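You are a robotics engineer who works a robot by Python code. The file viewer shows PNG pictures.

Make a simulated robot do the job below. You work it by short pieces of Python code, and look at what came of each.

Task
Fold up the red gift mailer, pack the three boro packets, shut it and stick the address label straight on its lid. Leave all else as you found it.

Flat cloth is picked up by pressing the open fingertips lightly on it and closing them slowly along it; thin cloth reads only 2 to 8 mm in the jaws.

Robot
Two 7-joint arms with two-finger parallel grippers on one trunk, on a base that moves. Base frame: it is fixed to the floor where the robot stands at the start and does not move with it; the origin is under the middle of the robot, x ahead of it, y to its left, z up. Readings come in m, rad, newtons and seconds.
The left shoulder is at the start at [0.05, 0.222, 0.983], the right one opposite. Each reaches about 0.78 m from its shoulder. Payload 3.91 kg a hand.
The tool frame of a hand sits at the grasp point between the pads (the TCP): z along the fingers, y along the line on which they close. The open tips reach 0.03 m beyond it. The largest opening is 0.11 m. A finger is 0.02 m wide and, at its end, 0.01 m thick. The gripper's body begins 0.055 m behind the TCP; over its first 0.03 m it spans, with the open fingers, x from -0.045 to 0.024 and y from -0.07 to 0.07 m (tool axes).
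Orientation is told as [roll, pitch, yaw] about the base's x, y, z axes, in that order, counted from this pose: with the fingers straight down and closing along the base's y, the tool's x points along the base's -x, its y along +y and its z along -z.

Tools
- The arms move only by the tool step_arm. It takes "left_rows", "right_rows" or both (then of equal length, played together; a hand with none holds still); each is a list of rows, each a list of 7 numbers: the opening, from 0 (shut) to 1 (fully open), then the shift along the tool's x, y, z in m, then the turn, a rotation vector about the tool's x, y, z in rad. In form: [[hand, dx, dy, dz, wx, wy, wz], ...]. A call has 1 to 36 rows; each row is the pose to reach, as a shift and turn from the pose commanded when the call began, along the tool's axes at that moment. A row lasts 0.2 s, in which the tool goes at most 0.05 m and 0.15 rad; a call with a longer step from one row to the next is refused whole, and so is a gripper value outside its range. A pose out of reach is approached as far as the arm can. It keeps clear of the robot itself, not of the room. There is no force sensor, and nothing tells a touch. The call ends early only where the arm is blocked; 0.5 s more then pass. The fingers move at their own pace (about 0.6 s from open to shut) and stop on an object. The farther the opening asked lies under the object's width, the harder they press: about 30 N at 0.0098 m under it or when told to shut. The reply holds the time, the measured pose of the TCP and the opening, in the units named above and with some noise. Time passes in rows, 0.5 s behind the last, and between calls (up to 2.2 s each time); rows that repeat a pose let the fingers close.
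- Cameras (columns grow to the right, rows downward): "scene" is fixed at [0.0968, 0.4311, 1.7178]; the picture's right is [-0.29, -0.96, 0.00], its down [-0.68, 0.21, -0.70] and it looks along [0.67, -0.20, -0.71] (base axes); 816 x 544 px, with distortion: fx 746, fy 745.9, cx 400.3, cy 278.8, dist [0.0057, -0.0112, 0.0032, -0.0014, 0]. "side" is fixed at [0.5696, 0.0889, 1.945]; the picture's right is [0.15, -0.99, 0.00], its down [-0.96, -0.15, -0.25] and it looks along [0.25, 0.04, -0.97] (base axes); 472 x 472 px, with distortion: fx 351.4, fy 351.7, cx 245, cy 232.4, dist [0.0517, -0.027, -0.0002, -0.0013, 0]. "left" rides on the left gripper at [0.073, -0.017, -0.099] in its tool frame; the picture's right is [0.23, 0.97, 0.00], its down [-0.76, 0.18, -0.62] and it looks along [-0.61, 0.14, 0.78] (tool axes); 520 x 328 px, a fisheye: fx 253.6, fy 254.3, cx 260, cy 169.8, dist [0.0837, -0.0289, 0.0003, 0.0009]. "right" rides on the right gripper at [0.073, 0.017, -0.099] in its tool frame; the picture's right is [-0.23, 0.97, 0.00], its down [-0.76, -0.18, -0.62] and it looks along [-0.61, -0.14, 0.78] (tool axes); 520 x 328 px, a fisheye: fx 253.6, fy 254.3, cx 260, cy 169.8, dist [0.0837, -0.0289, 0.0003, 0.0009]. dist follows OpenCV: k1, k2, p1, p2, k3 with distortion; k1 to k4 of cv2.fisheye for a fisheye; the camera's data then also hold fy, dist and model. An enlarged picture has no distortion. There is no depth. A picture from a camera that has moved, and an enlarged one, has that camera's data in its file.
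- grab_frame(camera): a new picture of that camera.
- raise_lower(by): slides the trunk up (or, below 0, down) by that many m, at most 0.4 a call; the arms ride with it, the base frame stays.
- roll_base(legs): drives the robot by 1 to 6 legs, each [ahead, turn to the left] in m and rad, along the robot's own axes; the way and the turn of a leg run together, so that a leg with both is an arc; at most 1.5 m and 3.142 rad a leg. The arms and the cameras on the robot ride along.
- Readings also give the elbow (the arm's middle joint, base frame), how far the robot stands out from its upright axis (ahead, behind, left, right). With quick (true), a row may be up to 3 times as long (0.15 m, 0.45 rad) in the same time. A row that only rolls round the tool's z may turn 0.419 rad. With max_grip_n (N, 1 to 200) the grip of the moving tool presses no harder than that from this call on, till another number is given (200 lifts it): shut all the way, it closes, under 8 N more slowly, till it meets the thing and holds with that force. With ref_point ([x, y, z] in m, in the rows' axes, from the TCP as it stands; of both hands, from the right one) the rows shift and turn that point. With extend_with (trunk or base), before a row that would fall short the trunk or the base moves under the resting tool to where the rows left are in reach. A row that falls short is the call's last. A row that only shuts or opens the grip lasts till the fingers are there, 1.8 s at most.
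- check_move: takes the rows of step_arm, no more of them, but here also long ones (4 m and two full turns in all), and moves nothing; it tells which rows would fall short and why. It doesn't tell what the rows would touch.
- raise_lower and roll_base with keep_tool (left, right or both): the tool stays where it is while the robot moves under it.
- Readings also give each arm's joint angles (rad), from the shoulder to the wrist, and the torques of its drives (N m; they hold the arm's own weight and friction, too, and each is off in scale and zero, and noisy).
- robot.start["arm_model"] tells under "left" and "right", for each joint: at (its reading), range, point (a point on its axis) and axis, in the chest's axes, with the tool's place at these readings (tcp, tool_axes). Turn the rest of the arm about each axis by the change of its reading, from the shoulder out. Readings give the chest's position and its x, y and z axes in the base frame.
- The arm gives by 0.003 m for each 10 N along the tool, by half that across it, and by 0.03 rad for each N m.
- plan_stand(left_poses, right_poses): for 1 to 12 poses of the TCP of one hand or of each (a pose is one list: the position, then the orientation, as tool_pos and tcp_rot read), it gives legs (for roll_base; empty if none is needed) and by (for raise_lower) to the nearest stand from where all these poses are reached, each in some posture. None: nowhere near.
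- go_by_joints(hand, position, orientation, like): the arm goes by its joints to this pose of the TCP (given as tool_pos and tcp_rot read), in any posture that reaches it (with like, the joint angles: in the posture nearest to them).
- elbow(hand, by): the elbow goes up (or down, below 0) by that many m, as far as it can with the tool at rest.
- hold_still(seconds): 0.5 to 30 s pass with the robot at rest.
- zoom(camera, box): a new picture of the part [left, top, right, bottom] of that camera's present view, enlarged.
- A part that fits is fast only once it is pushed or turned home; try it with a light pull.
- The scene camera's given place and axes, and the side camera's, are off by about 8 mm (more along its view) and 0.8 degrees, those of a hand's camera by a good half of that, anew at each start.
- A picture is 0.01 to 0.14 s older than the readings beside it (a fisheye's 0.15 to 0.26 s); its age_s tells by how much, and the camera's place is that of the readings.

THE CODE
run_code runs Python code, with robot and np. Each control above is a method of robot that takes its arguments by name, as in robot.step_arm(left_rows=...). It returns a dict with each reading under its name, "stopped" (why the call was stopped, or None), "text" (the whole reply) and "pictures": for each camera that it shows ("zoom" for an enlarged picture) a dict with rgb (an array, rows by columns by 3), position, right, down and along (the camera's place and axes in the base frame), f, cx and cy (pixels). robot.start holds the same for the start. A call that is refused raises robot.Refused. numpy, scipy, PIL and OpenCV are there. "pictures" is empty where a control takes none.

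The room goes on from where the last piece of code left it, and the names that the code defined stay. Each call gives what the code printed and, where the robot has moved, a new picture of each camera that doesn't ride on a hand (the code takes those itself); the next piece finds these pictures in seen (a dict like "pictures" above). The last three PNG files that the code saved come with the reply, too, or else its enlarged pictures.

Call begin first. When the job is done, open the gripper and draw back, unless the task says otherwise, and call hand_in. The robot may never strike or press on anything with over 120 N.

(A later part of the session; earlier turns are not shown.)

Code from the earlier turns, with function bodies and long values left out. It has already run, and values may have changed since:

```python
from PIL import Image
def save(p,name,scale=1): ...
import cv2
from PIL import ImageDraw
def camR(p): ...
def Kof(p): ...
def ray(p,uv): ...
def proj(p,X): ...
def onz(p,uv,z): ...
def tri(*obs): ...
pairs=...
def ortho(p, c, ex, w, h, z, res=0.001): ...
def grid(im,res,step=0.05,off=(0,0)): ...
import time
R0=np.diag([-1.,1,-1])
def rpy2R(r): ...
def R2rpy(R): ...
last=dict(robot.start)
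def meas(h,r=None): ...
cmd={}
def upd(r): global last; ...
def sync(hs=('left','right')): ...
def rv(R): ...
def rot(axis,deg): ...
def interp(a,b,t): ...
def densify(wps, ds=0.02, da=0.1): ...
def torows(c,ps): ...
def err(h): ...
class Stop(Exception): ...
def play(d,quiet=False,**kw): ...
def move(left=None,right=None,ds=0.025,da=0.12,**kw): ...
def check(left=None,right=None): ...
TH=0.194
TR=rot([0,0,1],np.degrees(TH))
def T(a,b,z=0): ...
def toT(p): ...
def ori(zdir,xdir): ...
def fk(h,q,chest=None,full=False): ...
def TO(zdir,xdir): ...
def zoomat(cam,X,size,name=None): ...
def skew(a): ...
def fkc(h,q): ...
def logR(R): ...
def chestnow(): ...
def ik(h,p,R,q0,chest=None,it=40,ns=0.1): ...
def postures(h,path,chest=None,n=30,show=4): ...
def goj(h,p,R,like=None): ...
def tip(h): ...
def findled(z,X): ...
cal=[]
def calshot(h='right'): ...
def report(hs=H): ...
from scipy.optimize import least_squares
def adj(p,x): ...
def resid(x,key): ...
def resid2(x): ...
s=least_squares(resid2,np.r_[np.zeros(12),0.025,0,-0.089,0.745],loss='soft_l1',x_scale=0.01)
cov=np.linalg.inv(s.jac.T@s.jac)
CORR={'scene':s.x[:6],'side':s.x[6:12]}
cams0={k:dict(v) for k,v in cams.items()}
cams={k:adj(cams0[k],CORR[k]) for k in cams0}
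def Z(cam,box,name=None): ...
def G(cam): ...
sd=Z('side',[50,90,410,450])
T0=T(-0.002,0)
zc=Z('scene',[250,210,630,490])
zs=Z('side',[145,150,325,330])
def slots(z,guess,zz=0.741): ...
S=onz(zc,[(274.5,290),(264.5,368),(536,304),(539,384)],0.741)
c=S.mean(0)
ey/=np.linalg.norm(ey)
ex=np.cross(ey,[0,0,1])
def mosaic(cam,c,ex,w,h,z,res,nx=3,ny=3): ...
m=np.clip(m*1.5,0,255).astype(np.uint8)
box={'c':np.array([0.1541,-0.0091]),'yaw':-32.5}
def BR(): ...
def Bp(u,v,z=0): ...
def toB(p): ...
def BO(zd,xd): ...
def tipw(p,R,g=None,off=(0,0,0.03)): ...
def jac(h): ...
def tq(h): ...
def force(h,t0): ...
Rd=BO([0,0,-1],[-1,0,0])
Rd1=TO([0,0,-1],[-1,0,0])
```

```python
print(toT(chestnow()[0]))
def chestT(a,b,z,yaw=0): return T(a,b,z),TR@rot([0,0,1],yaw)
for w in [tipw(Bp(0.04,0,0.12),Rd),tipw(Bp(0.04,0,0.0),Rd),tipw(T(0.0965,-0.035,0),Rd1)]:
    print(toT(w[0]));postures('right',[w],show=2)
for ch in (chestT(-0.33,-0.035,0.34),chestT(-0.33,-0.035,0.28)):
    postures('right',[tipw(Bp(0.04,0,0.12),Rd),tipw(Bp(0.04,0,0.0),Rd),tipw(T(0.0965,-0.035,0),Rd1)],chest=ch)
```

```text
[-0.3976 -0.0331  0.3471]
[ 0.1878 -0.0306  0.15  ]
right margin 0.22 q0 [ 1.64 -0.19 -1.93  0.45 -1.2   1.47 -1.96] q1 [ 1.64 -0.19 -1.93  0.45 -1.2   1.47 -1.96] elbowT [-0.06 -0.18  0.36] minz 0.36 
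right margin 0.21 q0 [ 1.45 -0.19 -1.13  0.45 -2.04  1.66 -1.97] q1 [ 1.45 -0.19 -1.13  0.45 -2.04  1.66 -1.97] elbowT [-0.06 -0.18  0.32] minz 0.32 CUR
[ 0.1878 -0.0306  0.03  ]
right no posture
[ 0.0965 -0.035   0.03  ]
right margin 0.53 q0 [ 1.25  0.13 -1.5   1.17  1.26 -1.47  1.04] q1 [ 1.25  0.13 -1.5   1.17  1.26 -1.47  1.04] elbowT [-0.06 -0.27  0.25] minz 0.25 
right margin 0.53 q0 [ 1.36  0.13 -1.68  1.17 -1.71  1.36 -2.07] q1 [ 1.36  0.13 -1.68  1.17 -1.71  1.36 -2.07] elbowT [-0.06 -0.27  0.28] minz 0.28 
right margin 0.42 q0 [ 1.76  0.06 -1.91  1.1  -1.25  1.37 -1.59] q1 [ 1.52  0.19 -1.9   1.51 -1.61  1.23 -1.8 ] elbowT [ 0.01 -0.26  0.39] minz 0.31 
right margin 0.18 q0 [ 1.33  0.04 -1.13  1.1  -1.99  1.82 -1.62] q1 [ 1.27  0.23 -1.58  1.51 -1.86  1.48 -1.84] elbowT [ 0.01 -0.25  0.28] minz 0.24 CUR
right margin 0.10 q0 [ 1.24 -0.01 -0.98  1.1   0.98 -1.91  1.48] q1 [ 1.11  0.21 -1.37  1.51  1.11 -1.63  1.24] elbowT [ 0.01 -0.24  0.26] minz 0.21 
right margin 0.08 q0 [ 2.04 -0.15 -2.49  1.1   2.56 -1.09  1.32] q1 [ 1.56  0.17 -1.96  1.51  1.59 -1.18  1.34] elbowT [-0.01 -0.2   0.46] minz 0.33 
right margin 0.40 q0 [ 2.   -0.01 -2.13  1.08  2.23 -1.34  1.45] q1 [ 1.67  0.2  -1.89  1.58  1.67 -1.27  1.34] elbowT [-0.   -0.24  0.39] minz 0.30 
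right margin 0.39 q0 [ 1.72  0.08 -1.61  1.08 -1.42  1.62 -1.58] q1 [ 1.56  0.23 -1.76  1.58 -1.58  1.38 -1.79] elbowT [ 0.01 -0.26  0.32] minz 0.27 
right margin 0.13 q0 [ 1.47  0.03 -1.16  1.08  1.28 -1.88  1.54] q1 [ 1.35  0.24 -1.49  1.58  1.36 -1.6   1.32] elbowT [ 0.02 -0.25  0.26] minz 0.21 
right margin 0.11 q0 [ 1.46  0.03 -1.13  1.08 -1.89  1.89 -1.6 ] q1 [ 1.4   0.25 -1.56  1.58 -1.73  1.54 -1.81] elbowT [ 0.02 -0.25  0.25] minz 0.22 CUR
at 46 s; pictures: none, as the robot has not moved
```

```python
r=upd(robot.roll_base(legs=[[0.04,0]]));r=upd(robot.raise_lower(by=-0.05));sync();print(toT(chestnow()[0]));report()
ps=postures('right',[tipw(Bp(0.01,0,0.12),Rd),tipw(Bp(0.01,0,0.0),Rd),tipw(T(0.0665,-0.035,0),Rd1)])
goj('right',*tipw(Bp(0.01,0,0.14),Rd)[:2],ps[0][1])
move(right=[tipw(Bp(0.01,0,0.02),Rd,1.0)])
```

```text
[-0.3565 -0.0326  0.2956]
left T [-0.0089  0.3294  0.2432] err [0. 0. 0.] deg [0. 0. 0.] w 0.0 q [-0.79  0.86  1.15  2.45 -1.61  0.82 -0.1 ] elb [-0.43  0.43  0.16]
right T [ 0.0921 -0.3308  0.2437] err [0. 0. 0.] deg [0. 0. 0.] w 0.0 q [ 0.31  0.38  0.44  2.35 -2.27  1.51 -0.14] elb [-0.2  -0.37  0.04]
right margin 0.41 q0 [ 1.69  0.05 -1.62  1.04 -1.44  1.59 -1.57] q1 [ 1.53  0.25 -1.77  1.59 -1.61  1.36 -1.78] elbowT [-0.01 -0.25  0.33] minz 0.27 
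right margin 0.37 q0 [ 1.95 -0.03 -2.11  1.04  2.19 -1.34  1.47] q1 [ 1.64  0.22 -1.9   1.59  1.63 -1.26  1.36] elbowT [-0.03 -0.23  0.4 ] minz 0.30 
right margin 0.36 q0 [ 1.97 -0.04 -2.14  1.04 -0.91  1.32 -1.69] q1 [ 1.7   0.19 -1.98  1.59 -1.44  1.19 -1.79] elbowT [-0.03 -0.22  0.4 ] minz 0.32 
right margin 0.14 q0 [ 1.43 -0.01 -1.14  1.04 -1.92  1.87 -1.6 ] q1 [ 1.37  0.26 -1.56  1.59 -1.77  1.53 -1.8 ] elbowT [-0.01 -0.23  0.26] minz 0.23 CUR
right T [ 0.162  -0.0149  0.1693] err [-0.5 -0.5 -0.7] deg [ 0.1  0.2 -0.2] w 0.0 q [ 1.7   0.04 -1.57  1.02 -1.46  1.65 -1.58] elb [-0.01 -0.25  0.34]
["right joints allow a turn about the tool's z of: [4.538, -1.396]"]
right T [ 0.1634 -0.0157  0.0499] err [ 0.9 -1.2 -0.1] deg [ 0.1  0.2 -0.2] w 0.1099 q [ 1.51  0.04 -1.7   1.02 -1.55  1.44 -1.58] elb [-0.01 -0.24  0.28]
at 53 s; pictures: scene, side
```

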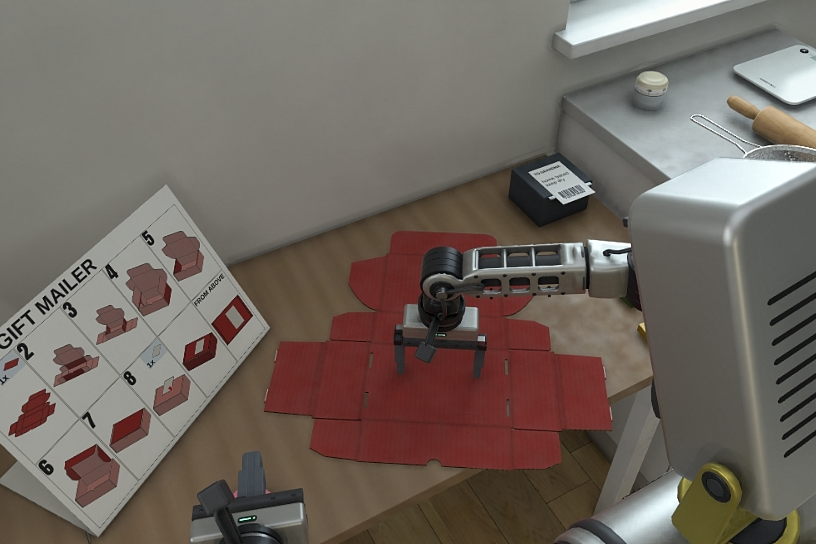

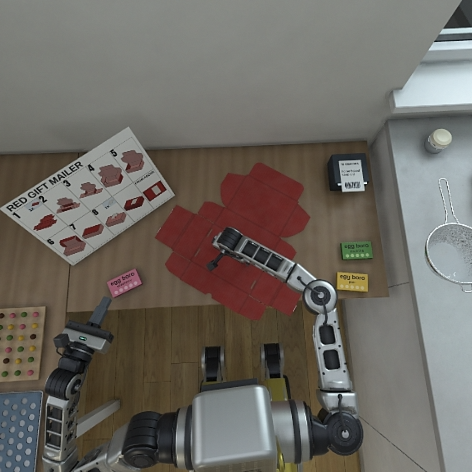

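```python
move(right=[tipw(Bp(0.01,0,0.010),Rd)],quiet=True);t0=tq('right')
for z in np.arange(0.0085,-0.003,-0.0015):
    move(right=[tipw(Bp(0.01,0,z),Rd)],quiet=True)
    F=force('right',t0);zt=toT(tip('right'))[2]
    print('%.4f %.4f'%(z,zt),F.round(1),(tq('right')-t0).round(2),last['chest position'][2])
    if zt-z>0.003: break
```

```text
0.0085 0.0084 [ 0.2  0.8 -0.4] [ 0.14  0.45 -0.19  0.31 -0.06 -0.11  0.04] 1.0355
0.0070 0.0073 [-1.2 -0.5  0.4] [ 0.14  0.03 -0.04 -0.57 -0.01 -0.02 -0.05] 1.0355
0.0055 0.0054 [ 0.3  0.9 -0.7] [ 0.27  0.41 -0.12  0.24 -0.06 -0.05  0.04] 1.0355
0.0040 0.0056 [0.5 1.5 0.9] [-0.61  0.74 -0.57  0.25  0.04 -0.01  0.02] 1.0356
0.0025 0.0056 [-1.7 -1.1  6.1] [-2.41  0.12 -1.17 -0.62 -0.09 -0.15 -0.01] 1.0356
at 57 s; pictures: scene, side
```

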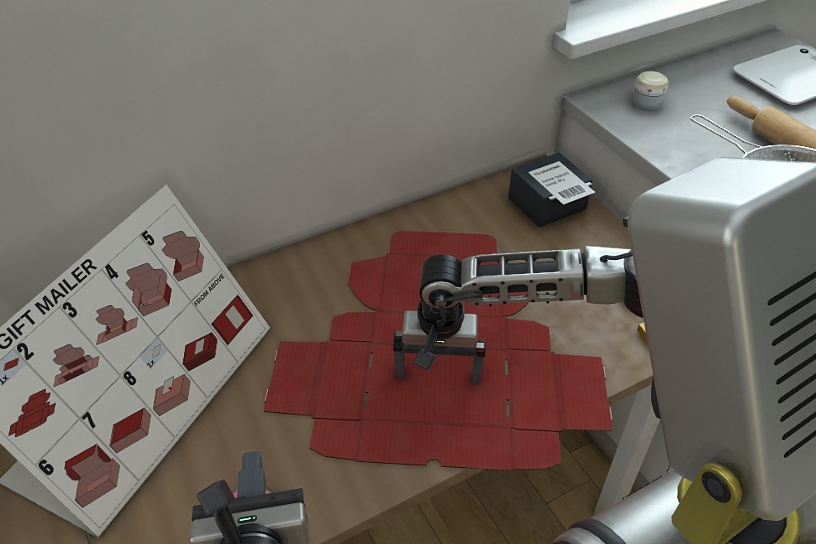

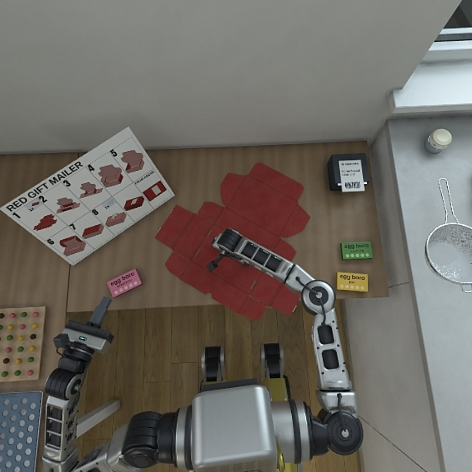

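```python
def resid3(x): return np.r_[resid2(x),(x[15]-0.743)/0.0003]
s=least_squares(resid3,s.x,loss='linear',x_scale=0.01);print(s.x,s.cost)
CORR={'scene':s.x[:6],'side':s.x[6:12]};cams={k:adj(cams0[k],CORR[k]) for k in cams0}
T0[2]=0.740
p0=toT(cmd['right'][0]);pe=np.array([0.0665,-0.035,0]);
def dragw(f,z=-0.0007):
    p=p0+(pe-p0)*f;return tipw(T(p[0],p[1],z),TO([0,0,-1],[-1,0,0]) if f==1 else TR@rot([0,0,1],-32.5*(1-f))@R0)
move(right=[dragw(0),dragw(0.5)],ds=0.006,da=0.03);print(force('right',t0))
```

```text
[-0.0029  0.0097 -0.0059  0.0001 -0.0038 -0.0056  0.0013 -0.0164 -0.0007  0.019   0.0043 -0.0012  0.0267 -0.0003 -0.089   0.7428] 30.508129568056148
["right joints allow a turn about the tool's z of: [4.712, -1.222]"]
right T [ 0.1164 -0.0257  0.0317] err [ 1.9 -1.   2.4] deg [-0.2 -0.4 -0.1] w 0.1101 q [ 1.5   0.15 -1.73  1.32 -1.6   1.39 -1.67] elb [-0.01 -0.28  0.27]
[3.6006 1.4625 8.926 ]
at 60 s; pictures: scene, side
```

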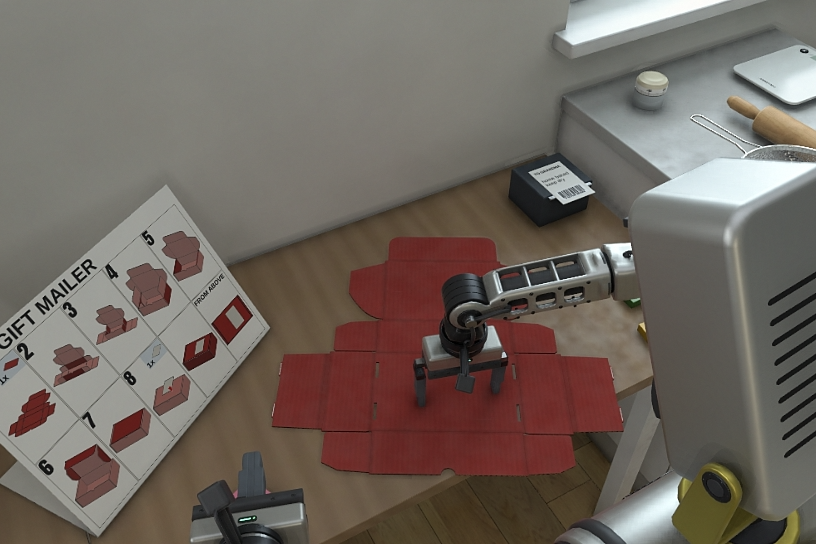

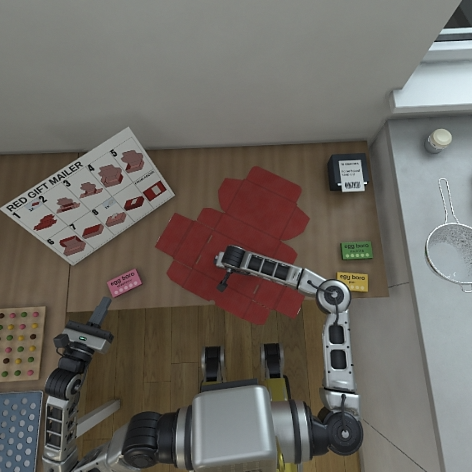

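```python
move(right=[(cmd['right'][0]+[0,0,0.03],None),(T(0.0,-0.25,0.18),Rd1)])
for zz,k in ((zc,'scene'),(zs,'side')):
    for f in ('position','right','down','along'): zz[f]=cams0[k][f]
s=least_squares(resid3,np.r_[np.zeros(12),0.025,0,-0.089,0.743],loss='soft_l1',x_scale=0.01);print(s.x,s.cost)
CORR={'scene':s.x[:6],'side':s.x[6:12]};cams={k:adj(cams0[k],CORR[k]) for k in cams0}
# blank model, mm, flat coordinates (u,v); hinge: point, axis (positive = folding up/in)
def mir(P): return [(u,-v) for u,v in P]
PAN={'base':(None,None,None,[(-76.5,-118.3),(76.5,-118.3),(76.5,118.3),(-76.5,118.3)]),
'front':('base',(-76.5,0),(0,1),[(-76.5,-115.2),(-76.5,115.2),(-149.3,115.2),(-149.3,11),(-138.5,0),(-149.3,-11),(-149.3,-115.2)]),
'back':('base',(76.5,0),(0,-1),[(76.5,-115.2),(76.5,115.2),(149.3,115.2),(149.3,-115.2)]),
'lid':('back',(149.3,0),(0,-1),[(149.3,-107.2),(149.3,107.2),(298,107.2),(298,-107.2)]),
'tuck':('lid',(298,0),(0,-1),[(298,-102),(298,102),(345,102),(358,96),(364.5,82),(364.5,-82),(358,-96),(345,-102)])}
for sd_,sg in (('L',1),('R',-1)):
    f=(lambda P:P) if sg==1 else mir
    ear=[(79.5,115.2),(79.5,183),(83,187),(131,187),(143.5,162),(146.5,115.2)]
    PAN['eb'+sd_]=('back',(0,115.2*sg),(sg,0),f(ear))
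    PAN['ef'+sd_]=('front',(0,115.2*sg),(sg,0),f([(-u,v) for u,v in ear]))
    PAN['out'+sd_]=('base',(0,118.3*sg),(sg,0),f([(-78,118.3),(-78,191.8),(78,191.8),(78,118.3)]))
    PAN['sp'+sd_]=('out'+sd_,(0,191.8*sg),(sg,0),f([(-73.5,191.8),(-73.2,198.4),(73.2,198.4),(73.5,191.8)]))
    PAN['in'+sd_]=('sp'+sd_,(0,198.4*sg),(sg,0),f([(-73.2,198.4),(-70.7,268.7),(-55,268.7),(-53,271.5),(-28,271.5),(-26,268.7),(26,268.7),(28,271.5),(53,271.5),(55,268.7),(70.7,268.7),(73.2,198.4)]))
    PAN['fl'+sd_]=('lid',(0,107.2*sg),(sg,0),f([(151.5,107.2),(155,121),(166,139),(186,156),(214,170.7),(269,170.7),(291,107.2)]))
ang={k:0. for k in PAN}
ZM=0.0015
def pframe(k,an=None):
    an=an or ang
    par,hp,ax,_=PAN[k]
    if par is None: return BR(),Bp(0,0,ZM)
    R,t=pframe(par,an);Rh=rot([ax[0],ax[1],0],an[k]);hp=np.array([hp[0],hp[1],0])/1000
    return R@Rh,t+R@(hp-Rh@hp)
def PP(k,u,v,w=0,**kw):
    R,t=pframe(k,{**ang,**kw});return t+R@np.array([u,v,w])/1000
def poly(k,w=1.5,an=None):
    R,t=pframe(k,an);return t+np.c_[np.array(PAN[k][3]),np.full(len(PAN[k][3]),w)]/1000@R.T
def overlay(p,name,scale=1,keys=None,gain=1.3):
    im=Image.fromarray(np.clip(p['rgb']*float(gain),0,255).astype(np.uint8));im=im.resize((int(im.width*scale),int(im.height*scale)),Image.LANCZOS);d=ImageDraw.Draw(im,'RGBA')
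    for k in (PAN if keys is None else keys):
        uv=(proj(p,poly(k))+0.5)*scale-0.5;d.line([tuple(x) for x in np.r_[uv,uv[:1]]],fill=(0,255,255,150),width=1)
    if name: im.save(name)
    return im
def redness(p):
    im=p['rgb'].astype(np.float32);return cv2.GaussianBlur((im[...,0]-im[...,1])/(im[...,0]+im[...,1]+10),(0,0),0.7)
from scipy.ndimage import map_coordinates,distance_transform_edt
from scipy.optimize import minimize
def sil(p,keys=None,sc=4):
    m=np.zeros(p['rgb'].shape[:2],np.uint8)
    for k in (keys or PAN):
        for w in (1.5,-1.5): cv2.fillPoly(m,[np.round(proj(p,poly(k,w))*16).astype(np.int32)],255,cv2.LINE_AA,4)
    return m/255.
def fit(ps,free=(),pose=True,step=0.004,verbose=True):
    data=[]
    for p in ps:
        im=p['rgb'].astype(np.float32);rd=redness(p);red=np.clip((rd-0.2)/0.1,0,1)
        bg=((rd>0.045)&(rd<0.2)&(im[...,1]>im[...,2]+5))
        data.append((p,red,np.maximum(bg,(red>0)|cv2.dilate(bg.astype(np.uint8),np.ones((3,3))).astype(bool)).astype(float)))
    x0=np.r_[box['c'],box['yaw']] if pose else np.zeros(0);x0=np.r_[x0,[ang[k] for k in free]];n0=3 if pose else 0
    sc=np.r_[[step,step,step*300][:n0],[step*1500]*len(free)]
    def setx(y):
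        x=x0+y*sc
        if pose: box['c']=x[:2].copy();box['yaw']=float(x[2])
        for k,v in zip(free,x[n0:]): ang[k]=float(v)
    def cost(y):
        setx(y);return sum((np.abs(sil(p)-red)*w).mean() for p,red,w in data)
    n=len(x0);r=minimize(cost,np.zeros(n),method='Nelder-Mead',options=dict(initial_simplex=np.r_[np.zeros((1,n)),np.eye(n)],xatol=0.03,fatol=1e-5,maxfev=120*n))
    setx(r.x)
    if verbose: print('box',box['c'],round(box['yaw'],2),{k:round(ang[k],1) for k in free},'cost %.4f'%r.fun)
zs1=Z('side',[140,150,330,340]);box={'c':np.array([0.135,-0.02]),'yaw':-28}
t=time.time();fit([zs1],step=0.008);fit([zs1]);print(time.time()-t);overlay(zs1,'a.png',2)
```

```text
["right joints allow a turn about the tool's z of: [5.061, -0.873]"]
right T [-0.0017 -0.2505  0.1812] err [-1.7 -0.5  1.2] deg [ 0.1 -0.3 -0.1] w 0.1101 q [ 1.81  1.04 -1.57  2.15 -1.35  1.68 -2.01] elb [-0.14 -0.5   0.34]
[-0.0036  0.005  -0.0035  0.0076 -0.0034 -0.0057 -0.0002  0.0025  0.0022 -0.0009  0.0032 -0.002   0.0254 -0.0006 -0.0888  0.743 ] 8.553304134901271
box [ 0.1333 -0.0132] -29.63 {} cost 0.0134
box [ 0.1333 -0.0132] -29.63 {} cost 0.0134
2.2631754875183105
at 63 s; pictures: scene, side, a.png
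```

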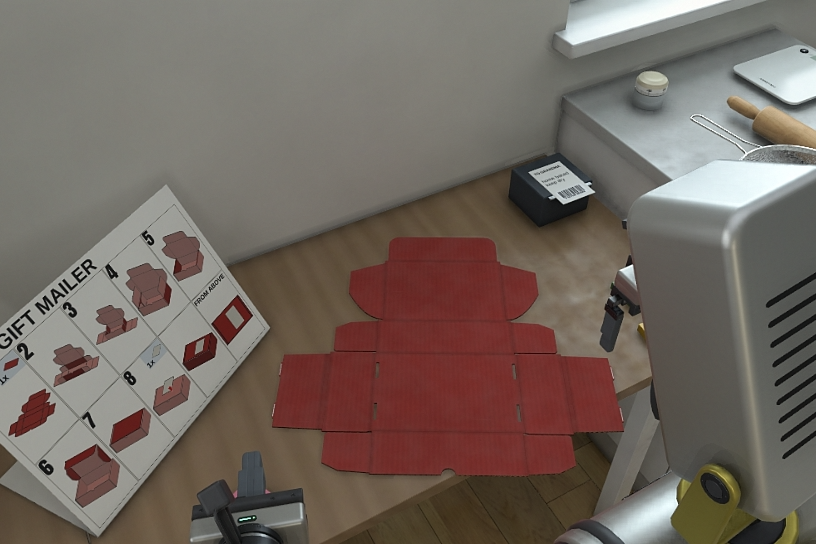

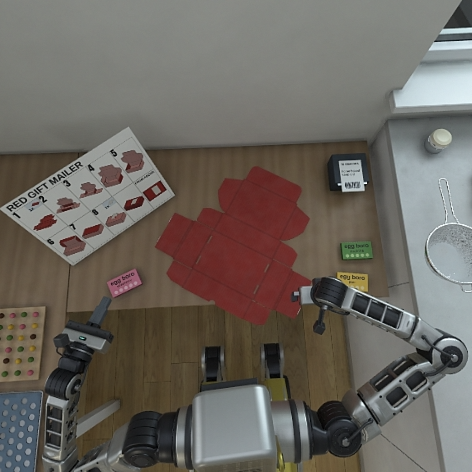

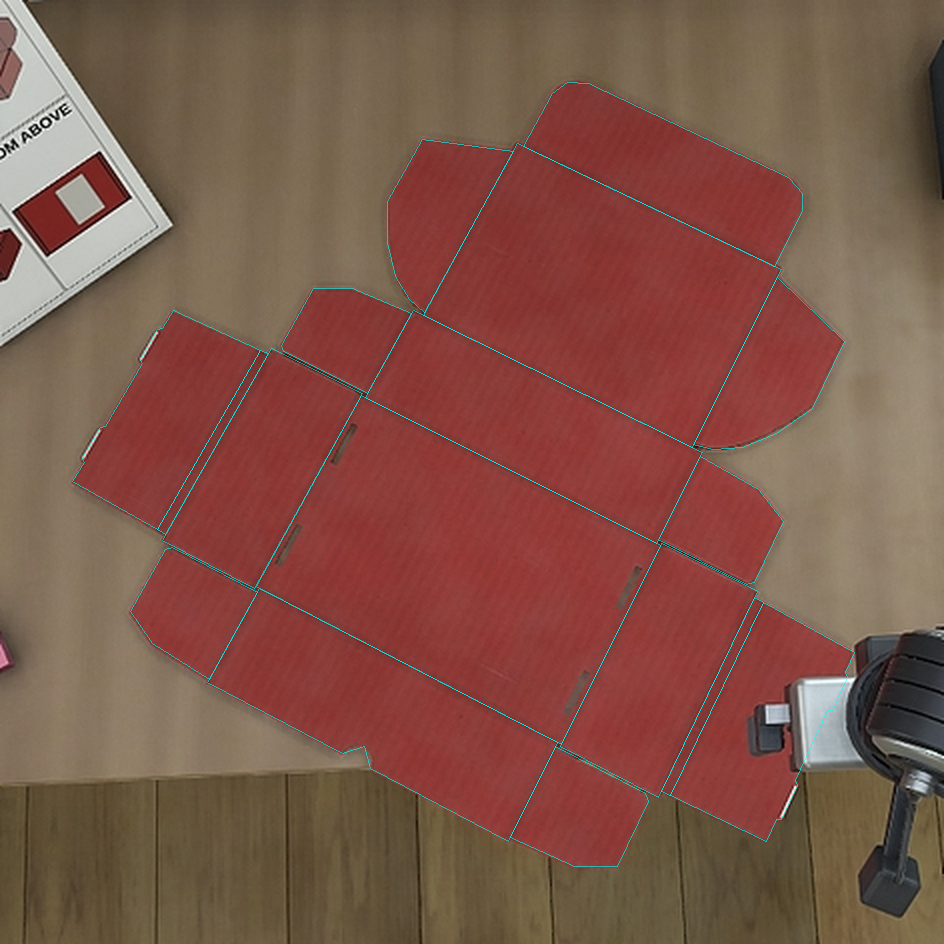

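```python
def Bpose(c,yaw): return T(*c),TR@rot([0,0,1],yaw)
def carry(w,b0,b1):
    p0,R0_=Bpose(*b0);p1,R1=Bpose(*b1);D=R1@R0_.T
    return (p1+D@(w[0]-p0),D@w[1],w[2] if len(w)>2 else None)
b0=(box['c'].copy(),box['yaw']);b1=(np.array([0.0485,-0.035]),0)
for ch in (chestnow(),chestT(-0.46,-0.033,0.296)):
  for hd in (25,):
    for sx in (1,-1):
        Rg=BO([np.cos(np.radians(hd)),np.sin(np.radians(hd)),0],[0,sx,0])
        g=tipw(Bp(-0.122,-0.092,0.0015),Rg)
        pre=(g[0]-0.06*Rg[:,2],Rg)
        print(hd,sx,toT(g[0]));postures('right',[pre,g,carry(g,b0,b1)],chest=ch,show=3)
```

```text
25 1 [-0.0481 -0.0304  0.0015]
right margin 0.29 q0 [-0.06  0.21 -1.48  1.86  1.53  1.56 -0.08] q1 [-0.06  0.95 -1.38  2.22  1.49  1.03  0.35] elbowT [-0.32 -0.3  -0.  ] minz -0.00 
right margin 0.09 q0 [-0.93 -0.32 -0.65  1.86 -2.78 -0.68 -2.56] q1 [-0.77  0.56 -0.52  2.22 -2.26 -0.42 -2.42] elbowT [-0.52 -0.15  0.11] minz 0.07 
right margin 0.07 q0 [-0.78 -0.15 -0.78  1.86 -2.4  -0.8  -2.85] q1 [-0.74  0.6  -0.55  2.22 -2.19 -0.45 -2.48] elbowT [-0.5  -0.2   0.08] minz 0.06 
25 -1 [-0.0481 -0.0304  0.0015]
right margin 0.25 q0 [ 0.13  0.21 -1.67  1.86 -1.47 -1.76 -0.07] q1 [ 0.11  0.96 -1.57  2.22 -1.6  -1.13  0.35] elbowT [-0.27 -0.3   0.  ] minz 0.00 
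right margin 0.11 q0 [-0.91 -0.29 -0.66  1.86 -2.72 -0.69  0.53] q1 [-0.59  0.76 -0.76  2.22 -1.93 -0.63  0.47] elbowT [-0.52 -0.16  0.11] minz 0.04 
right margin 0.00 q0 [-0.65 -0.03 -0.91  1.86  0.97  0.94 -3.  ] q1 [-0.77  0.56 -0.51  2.22  0.87  0.41 -2.41] elbowT [-0.48 -0.23  0.05] minz 0.05 
25 1 [-0.0481 -0.0304  0.0015]
right margin 0.42 q0 [ 0.15  0.19 -1.34  1.78  1.76  1.44 -0.06] q1 [ 0.13  0.88 -1.21  2.1   1.72  0.81  0.37] elbowT [-0.36 -0.29  0.  ] minz 0.00 
right margin 0.17 q0 [-0.48 -0.22 -0.69  1.78  1.05  0.68  0.08] q1 [-0.42  0.51 -0.5   2.1   1.39  0.24  0.39] elbowT [-0.53 -0.18  0.03] minz 0.01 
right margin 0.00 q0 [ 0.65  0.17 -1.86  1.78 -0.95 -1.91 -3.  ] q1 [ 0.83  0.86 -2.04  2.1  -1.23 -1.26 -2.64] elbowT [-0.24 -0.29  0.06] minz 0.06 
25 -1 [-0.0481 -0.0304  0.0015]
right margin 0.42 q0 [-0.    0.14 -1.19  1.78 -1.5  -1.28 -0.08] q1 [ 0.04  0.85 -1.1   2.1  -1.44 -0.74  0.36] elbowT [-0.4  -0.28 -0.  ] minz -0.00 
right margin 0.25 q0 [ 0.48  0.21 -1.69  1.78 -1.11 -1.76  0.05] q1 [ 0.46  0.91 -1.6   2.1  -1.33 -1.02  0.42] elbowT [-0.28 -0.3   0.03] minz 0.03
at 63 s; pictures: none, as the robot has not moved
```

```python
r=upd(robot.roll_base(legs=[[-0.09,0]]));sync();print(toT(chestnow()[0]));report()
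hd=42
for sx in (1,-1):
    Rg=BO([np.cos(np.radians(hd)),np.sin(np.radians(hd)),0],[0,sx,0])
    g=tipw(Bp(-0.122,-0.088,0.0015),Rg)
    pre=(g[0]-0.07*Rg[:,2],Rg);hi=(pre[0]+[0,0,0.12],Rg)
    print(hd,sx,toT(g[0]));ps=postures('right',[hi,pre,g,carry(g,b0,b1)],show=3)
```

```text
[-0.4491 -0.0336  0.2935]
left T [-0.0994  0.3299  0.2394] err [0. 0. 0.] deg [0. 0. 0.] w 0.0 q [-0.79  0.86  1.15  2.45 -1.61  0.81 -0.1 ] elb [-0.52  0.43  0.16]
right T [-0.0923 -0.2522  0.1788] err [0. 0. 0.] deg [0. 0. 0.] w 0.1101 q [ 1.81  1.04 -1.57  2.15 -1.35  1.68 -2.01] elb [-0.23 -0.5   0.33]
42 1 [-0.0456 -0.0358  0.0015]
right margin 0.14 q0 [ 0.32  0.45 -1.4   2.37  2.07  1.38 -0.39] q1 [ 0.3   1.04 -1.33  2.07  1.42  0.61  0.81] elbowT [-0.31 -0.37  0.03] minz 0.02 
right margin 0.14 q0 [-0.24  0.21 -0.94  2.37  1.98  0.83 -0.68] q1 [-0.08  0.93 -0.86  2.07  1.17  0.38  0.94] elbowT [-0.46 -0.3   0.01] minz -0.00 
right margin 0.02 q0 [-0.78 -0.34 -0.62  2.37  2.85  0.19 -1.93] q1 [-0.42  0.57 -0.34  2.07  2.45 -0.22 -0.55] elbowT [-0.58 -0.15  0.08] minz 0.01 
42 -1 [-0.0456 -0.0358  0.0015]
right margin 0.14 q0 [ 0.27  0.44 -1.36  2.37 -1.08 -1.33 -0.41] q1 [ 0.31  1.05 -1.34  2.07 -1.71 -0.62  0.8 ] elbowT [-0.32 -0.36  0.03] minz 0.02 
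right margin 0.14 q0 [ 0.65  0.46 -1.68  2.37 -0.97 -1.63 -0.23] q1 [ 0.55  1.06 -1.63  2.07 -1.63 -0.74  0.78] elbowT [-0.23 -0.37  0.07] minz 0.04 
right margin 0.06 q0 [ 1.06  0.35 -2.02  2.37 -0.76 -1.95  0.04] q1 [ 0.75  1.04 -1.87  2.07 -1.56 -0.84  0.78] elbowT [-0.15 -0.34  0.15] minz 0.07
at 64 s; pictures: scene, side
```

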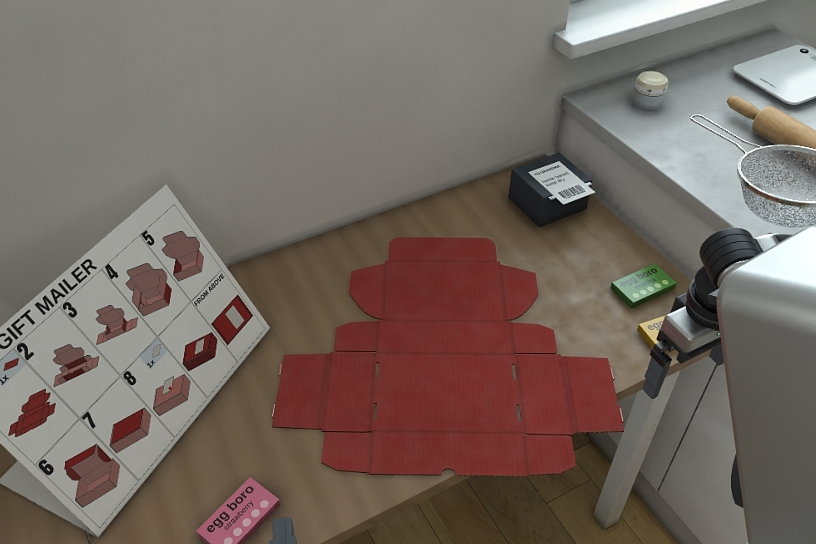

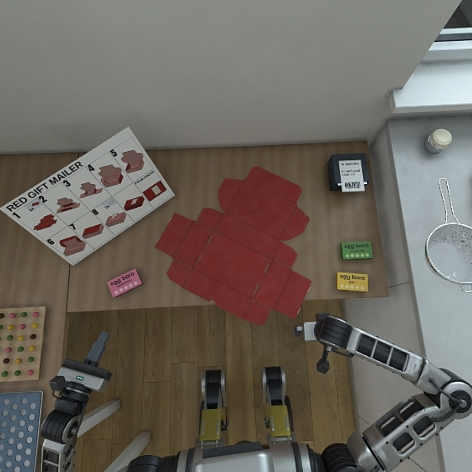

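```python
def settle(h,p=None,R=None,tol=0.0007,n=3):
    # trim the commanded pose so that the measured one is p
    p=cmd[h][0].copy() if p is None else p
    for i in range(n):
        e=p-meas(h)[0]
        if np.abs(e).max()<tol: break
        move(**{h:[(cmd[h][0]+e*0.85,None)]},quiet=True)
    return (meas(h)[0]-p)@TR*1000
hi=(pre[0]+TR@[0.0,-0.1,0.17],Rg)
ps=postures('right',[hi,(pre[0]+TR@[0,-0.03,0.05],Rg),pre,g,carry(g,b0,b1)],show=3)
goj('right',*hi,[0.65,0.8,-1.68,2.37,-0.97,-1.5,-0.23])
move(right=[(pre[0]+TR@[-0.0,-0.03,0.07],Rg,0.35),pre,(g[0]-0.05*Rg[:,2],Rg)])
save(G('right'),'a.png',1.5);zoomat('scene',g[0],0.3,'b.png')
```

```text
right no posture
Traceback (most recent call last):
  File "code25", line 12, in <module>
    goj('right',*hi,[0.65,0.8,-1.68,2.37,-0.97,-1.5,-0.23])
    ~~~^^^^^^^^^^^^^^^^^^^^^^^^^^^^^^^^^^^^^^^^^^^^^^^^^^^^
  File "code11", line 55, in goj
    r=upd(robot.go_by_joints(hand=h,position=[float(x) for x in p],orientation=[float(x) for x in R2rpy(R)],**kw))
          ~~~~~~~~~~~~~~~~~~^^^^^^^^^^^^^^^^^^^^^^^^^^^^^^^^^^^^^^^^^^^^^^^^^^^^^^^^^^^^^^^^^^^^^^^^^^^^^^^^^^^^^
Refused: it found no way there; nothing moved
at 64 s; pictures: scene, side
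```

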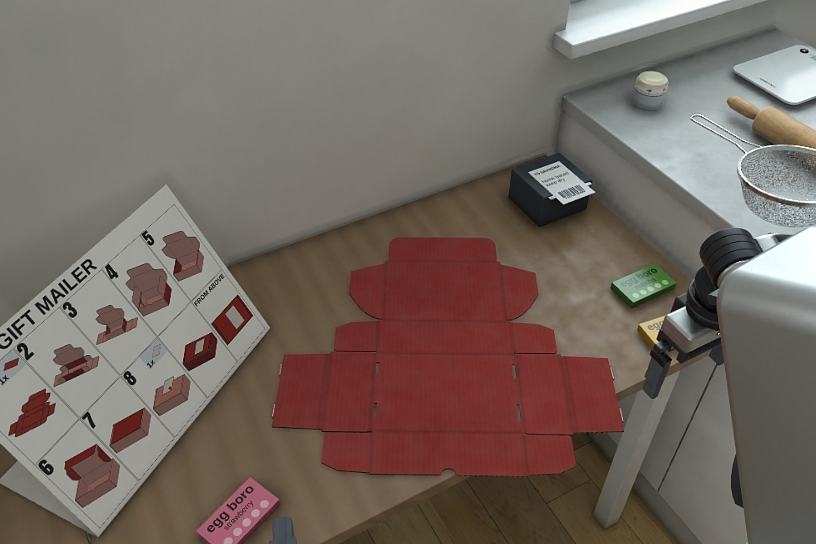

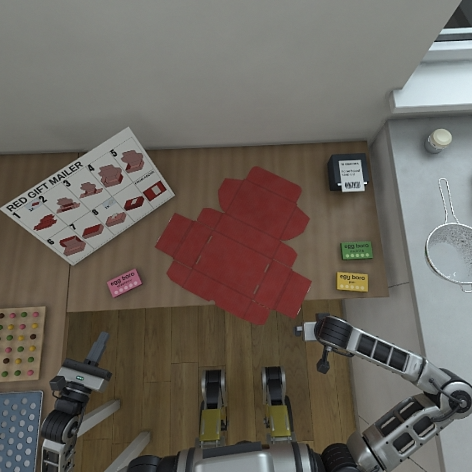

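```python
hi=(g[0]+TR@[0.07,-0.03,0.2],Rg);mid=(pre[0]+TR@[0.01,0,0.07],Rg);pre=(g[0]-0.06*Rg[:,2],Rg)
ps=postures('right',[hi,mid,pre,g,carry(g,b0,b1)],show=5)
```

```text
right margin 0.23 q0 [ 0.59  0.39 -0.97  2.23 -0.5  -1.2  -0.58] q1 [ 0.21  1.03 -1.23  2.07 -1.75 -0.56  0.82] elbowT [-0.23 -0.35  0.07] minz 0.01 
right margin 0.16 q0 [ 1.7   0.45 -2.05  2.23 -0.18 -1.58  0.41] q1 [ 0.79  1.03 -1.91  2.07 -1.55 -0.86  0.78] elbowT [-0.12 -0.37  0.32] minz 0.08 
right margin 0.00 q0 [-0.02 -0.4  -0.4   2.23 -0.3  -0.74 -1.73] q1 [-0.39  0.63 -0.4   2.07 -0.37  0.19 -0.84] elbowT [-0.39 -0.13  0.02] minz 0.01 
right margin 0.00 q0 [ 1.41  0.54 -1.77  2.23  2.85  1.51 -3.  ] q1 [ 0.94  1.   -2.09  2.07  1.63  0.95 -2.36] elbowT [-0.14 -0.39  0.25] minz 0.09 
right margin 0.00 q0 [-0.02 -0.39 -0.41  2.23  2.84  0.75  1.42] q1 [-0.42  0.58 -0.36  2.07  2.51 -0.21  2.53] elbowT [-0.38 -0.13  0.02] minz 0.00
at 64 s; pictures: none, as the robot has not moved
```

```python
goj('right',*hi,[1.1,0.5,-1.5,2.23,-0.35,-1.45,-0.15])
move(right=[(*mid,0.35),pre,(g[0]-0.048*Rg[:,2],Rg)])
print(settle('right'))
save(G('right'),'a.png',1.5);zoomat('scene',g[0],0.3,'b.png')
```

```text
right T [ 0.0231 -0.0651  0.2016] err [-1.3  0.7  0.1] deg [-0.1  0.1 -0.2] w 0.1101 q [ 1.38  0.55 -1.73  2.24 -0.3  -1.51  0.1 ] elb [-0.14 -0.39  0.24]
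["right joints allow a turn about the tool's z of: [2.967, -3.491]"]
right T [-0.0907 -0.046   0.0018] err [1.7 0.1 0.3] deg [-0.   0.1 -0. ] w 0.0386 q [ 0.78  0.4  -1.98  1.98 -0.97 -1.66  0.23] elb [-0.2  -0.35  0.08]
[ 0.14    0.1869 -0.1   ]
at 72 s; pictures: scene, side, a.png, b.png
```

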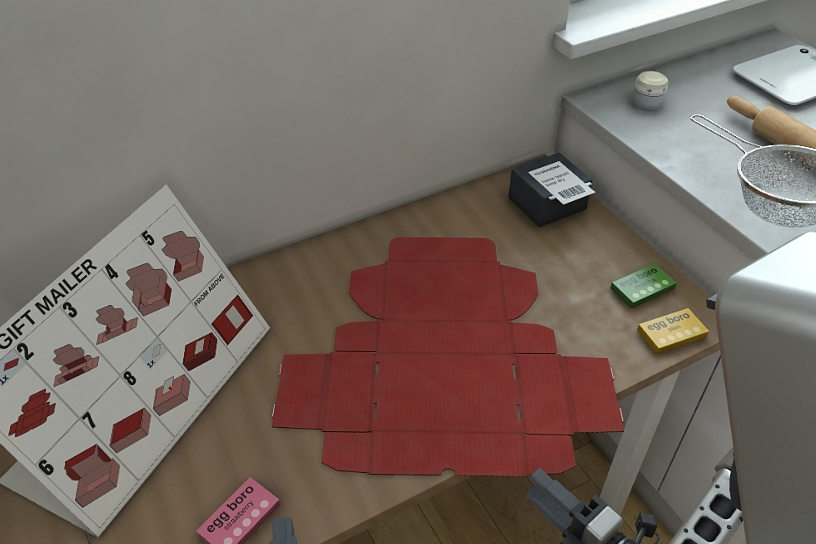

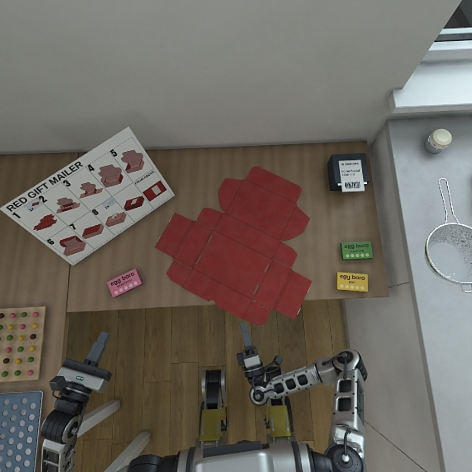

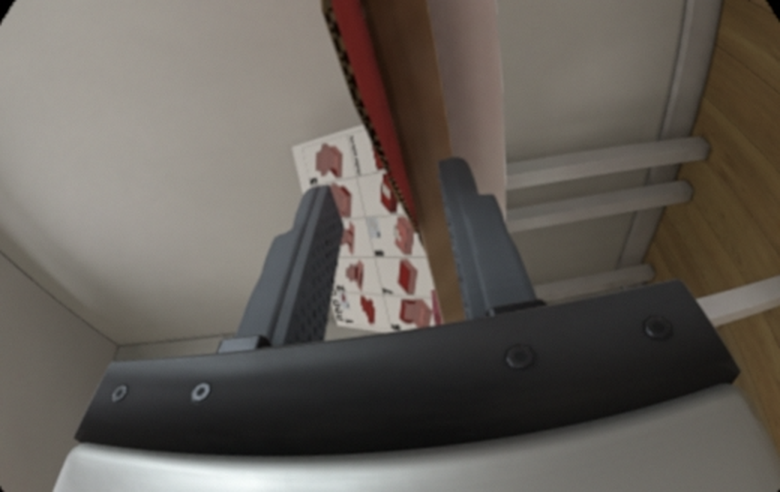

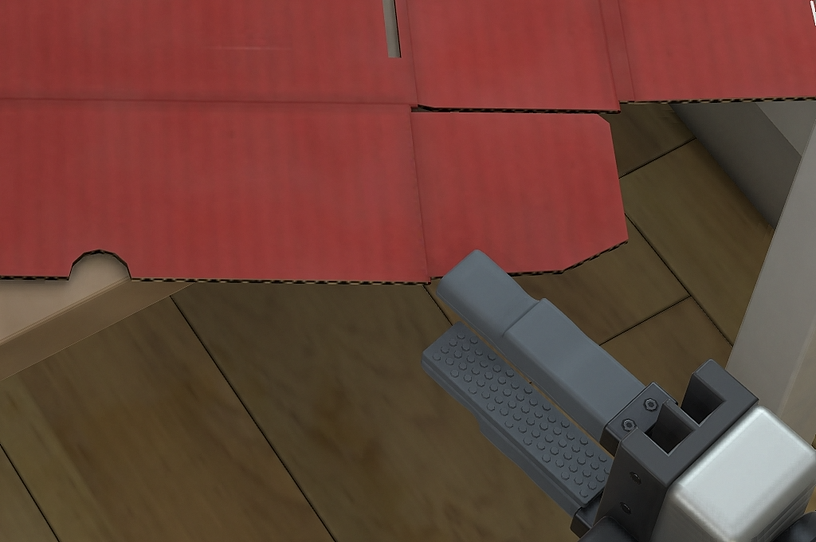

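```python
move(right=[(g[0],Rg,0.25)],ds=0.015);print(settle('right',g[0]))
move(right=[(None,None,0.0)]*4,max_grip_n=20)
gc=(cmd['right'][0].copy(),Rg,0.)
def bmix(b0,b1,f): return (b0[0]+(b1[0]-b0[0])*f,b0[1]+(b1[1]-b0[1])*f)
move(right=[carry(gc,b0,bmix(b0,b1,f)) for f in np.linspace(0.1,1,10)],ds=0.008,da=0.03)
box={'c':b1[0].copy(),'yaw':0.};SB=[135,150,335,350]
zs1=Z('side',SB);fit([zs1]);overlay(zs1,'a.png',2)
```

```text
["right joints allow a turn about the tool's z of: [2.967, -3.84]"]
right T [-0.0455 -0.0365  0.0024] err [ 0.  -0.7  0.9] deg [-0.   0.1 -0.2] w 0.0275 q [ 0.84  0.38 -1.92  1.88 -0.88 -1.55  0.28] elb [-0.19 -0.35  0.1 ]
[1.2289 0.1483 0.3   ]
["right joints allow a turn about the tool's z of: [2.967, -3.84]"]
right T [-0.0446 -0.0356  0.0018] err [0.3 0.5 1. ] deg [-0.   0.1 -0. ] w 0.0028 q [ 0.83  0.38 -1.92  1.88 -0.88 -1.55  0.28] elb [-0.19 -0.35  0.1 ]
["right joints allow a turn about the tool's z of: [2.094, -3.84]"]
right T [-0.0962 -0.1436  0.0017] err [-1.1 -0.5  0.9] deg [-0.  -0.1 -0. ] w 0.0028 q [ 1.    0.98 -2.16  2.08 -1.48 -0.99  0.78] elb [-0.25 -0.49  0.18]
box [ 0.0489 -0.0339] -0.03 {} cost 0.0142
at 82 s; pictures: scene, side, a.png
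```

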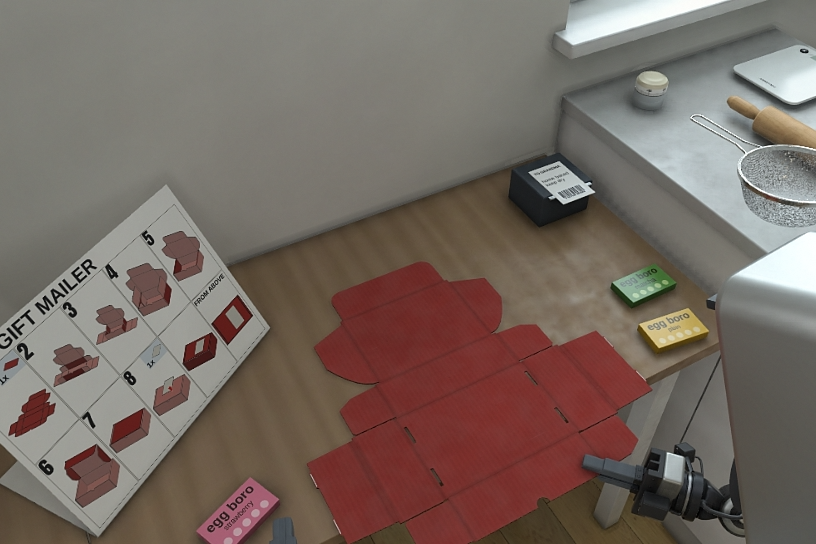

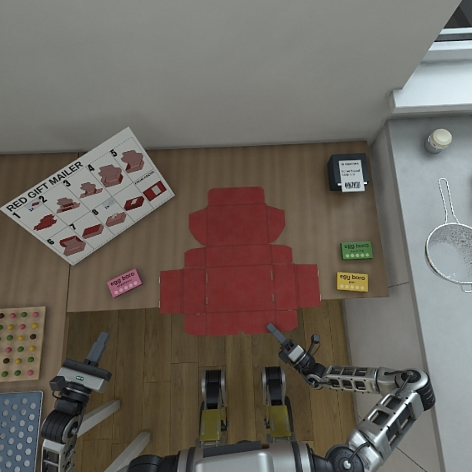

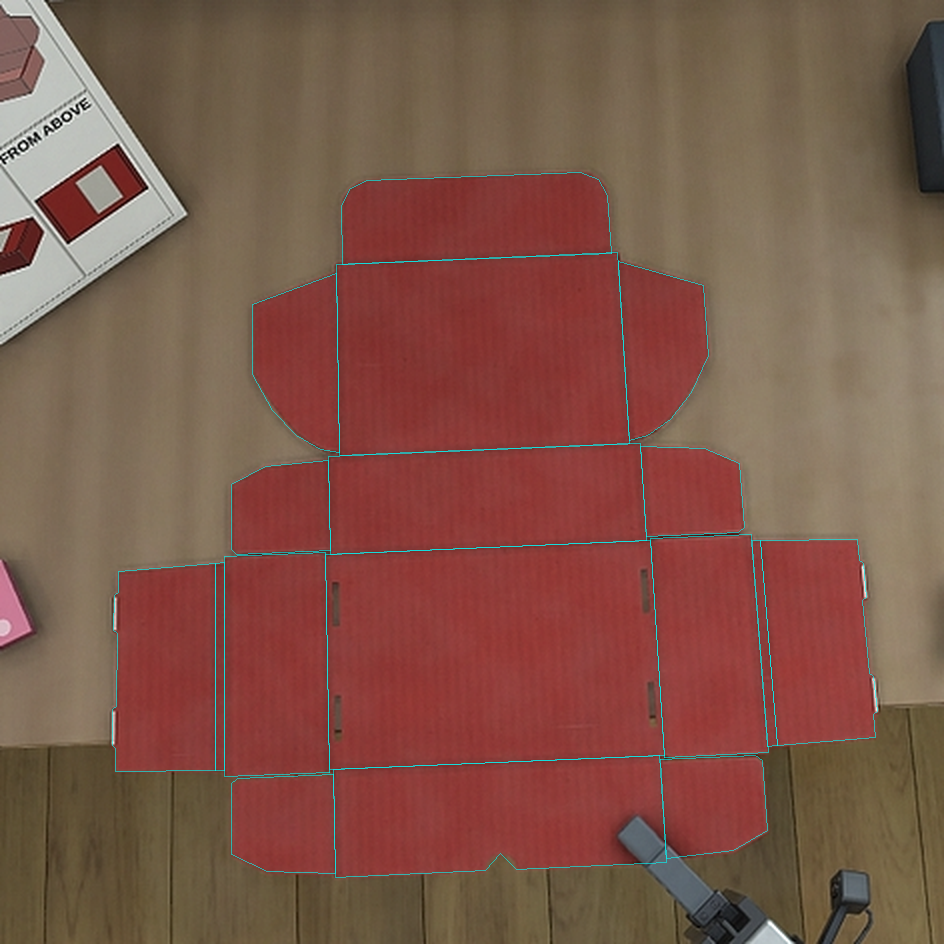

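```python
print('counter',toT(tri((cams['scene'],(562,97)),(cams['side'],(388,122)))[0]))
def hinge(k):
    par,hp,ax,_=PAN[k];R,t=pframe(par);return t+R@np.array([hp[0],hp[1],0])/1000,R@np.array([ax[0],ax[1],0.])
def about(w,hp,ax,deg,g=None):
    D=rot(ax,deg);return (hp+D@(w[0]-hp),D@w[1],g)
def arc(w,k,d0,d1,step=5,g=None):
    hp,ax=hinge(k) if isinstance(k,str) else k;n=max(1,int(np.ceil(abs(d1-d0)/step)))
    return [about(w,hp,ax,d,g) for d in np.linspace(d0,d1,n+1)[1:]]
gF=(cmd['right'][0].copy(),cmd['right'][1])
check(right=arc(gF,'front',0,130,10))
t0=tq('right')
move(right=arc(gF,'front',0,60),da=0.09);ang['front']=60
overlay(zoomat('scene',Bp(0,0,0.03),0.6),'a.png')
move(right=[(None,None,0.7)]*3)
z1=zoomat('scene',Bp(0,0,0.03),0.6);z2=Z('side',SB);fit([z2],['front']);overlay(z1,'b.png');overlay(z2,'c.png',2)
```

```text
counter [ 0.5721 -0.5542  0.1405]
every row is in reach
["right joints allow a turn about the tool's z of: [3.491, -3.665]"]
right T [-0.0625 -0.1428  0.0603] err [-0.6  0.2  0.7] deg [ 0.2 -0.6  0.2] w 0.003 q [ 1.96  0.96 -2.48  2.26  0.4  -0.2   0.36] elb [-0.22 -0.49  0.34]
["right joints allow a turn about the tool's z of: [3.491, -3.665]"]
right T [-0.0624 -0.1433  0.0599] err [-0.5 -0.2  0.3] deg [ 0.1 -0.2  0.1] w 0.0777 q [ 1.97  0.96 -2.49  2.26  0.42 -0.19  0.36] elb [-0.22 -0.49  0.35]
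box [ 0.0649 -0.0334] 1.61 {'front': 32.4} cost 0.0140
at 85 s; pictures: scene, side, a.png, b.png, c.png
```

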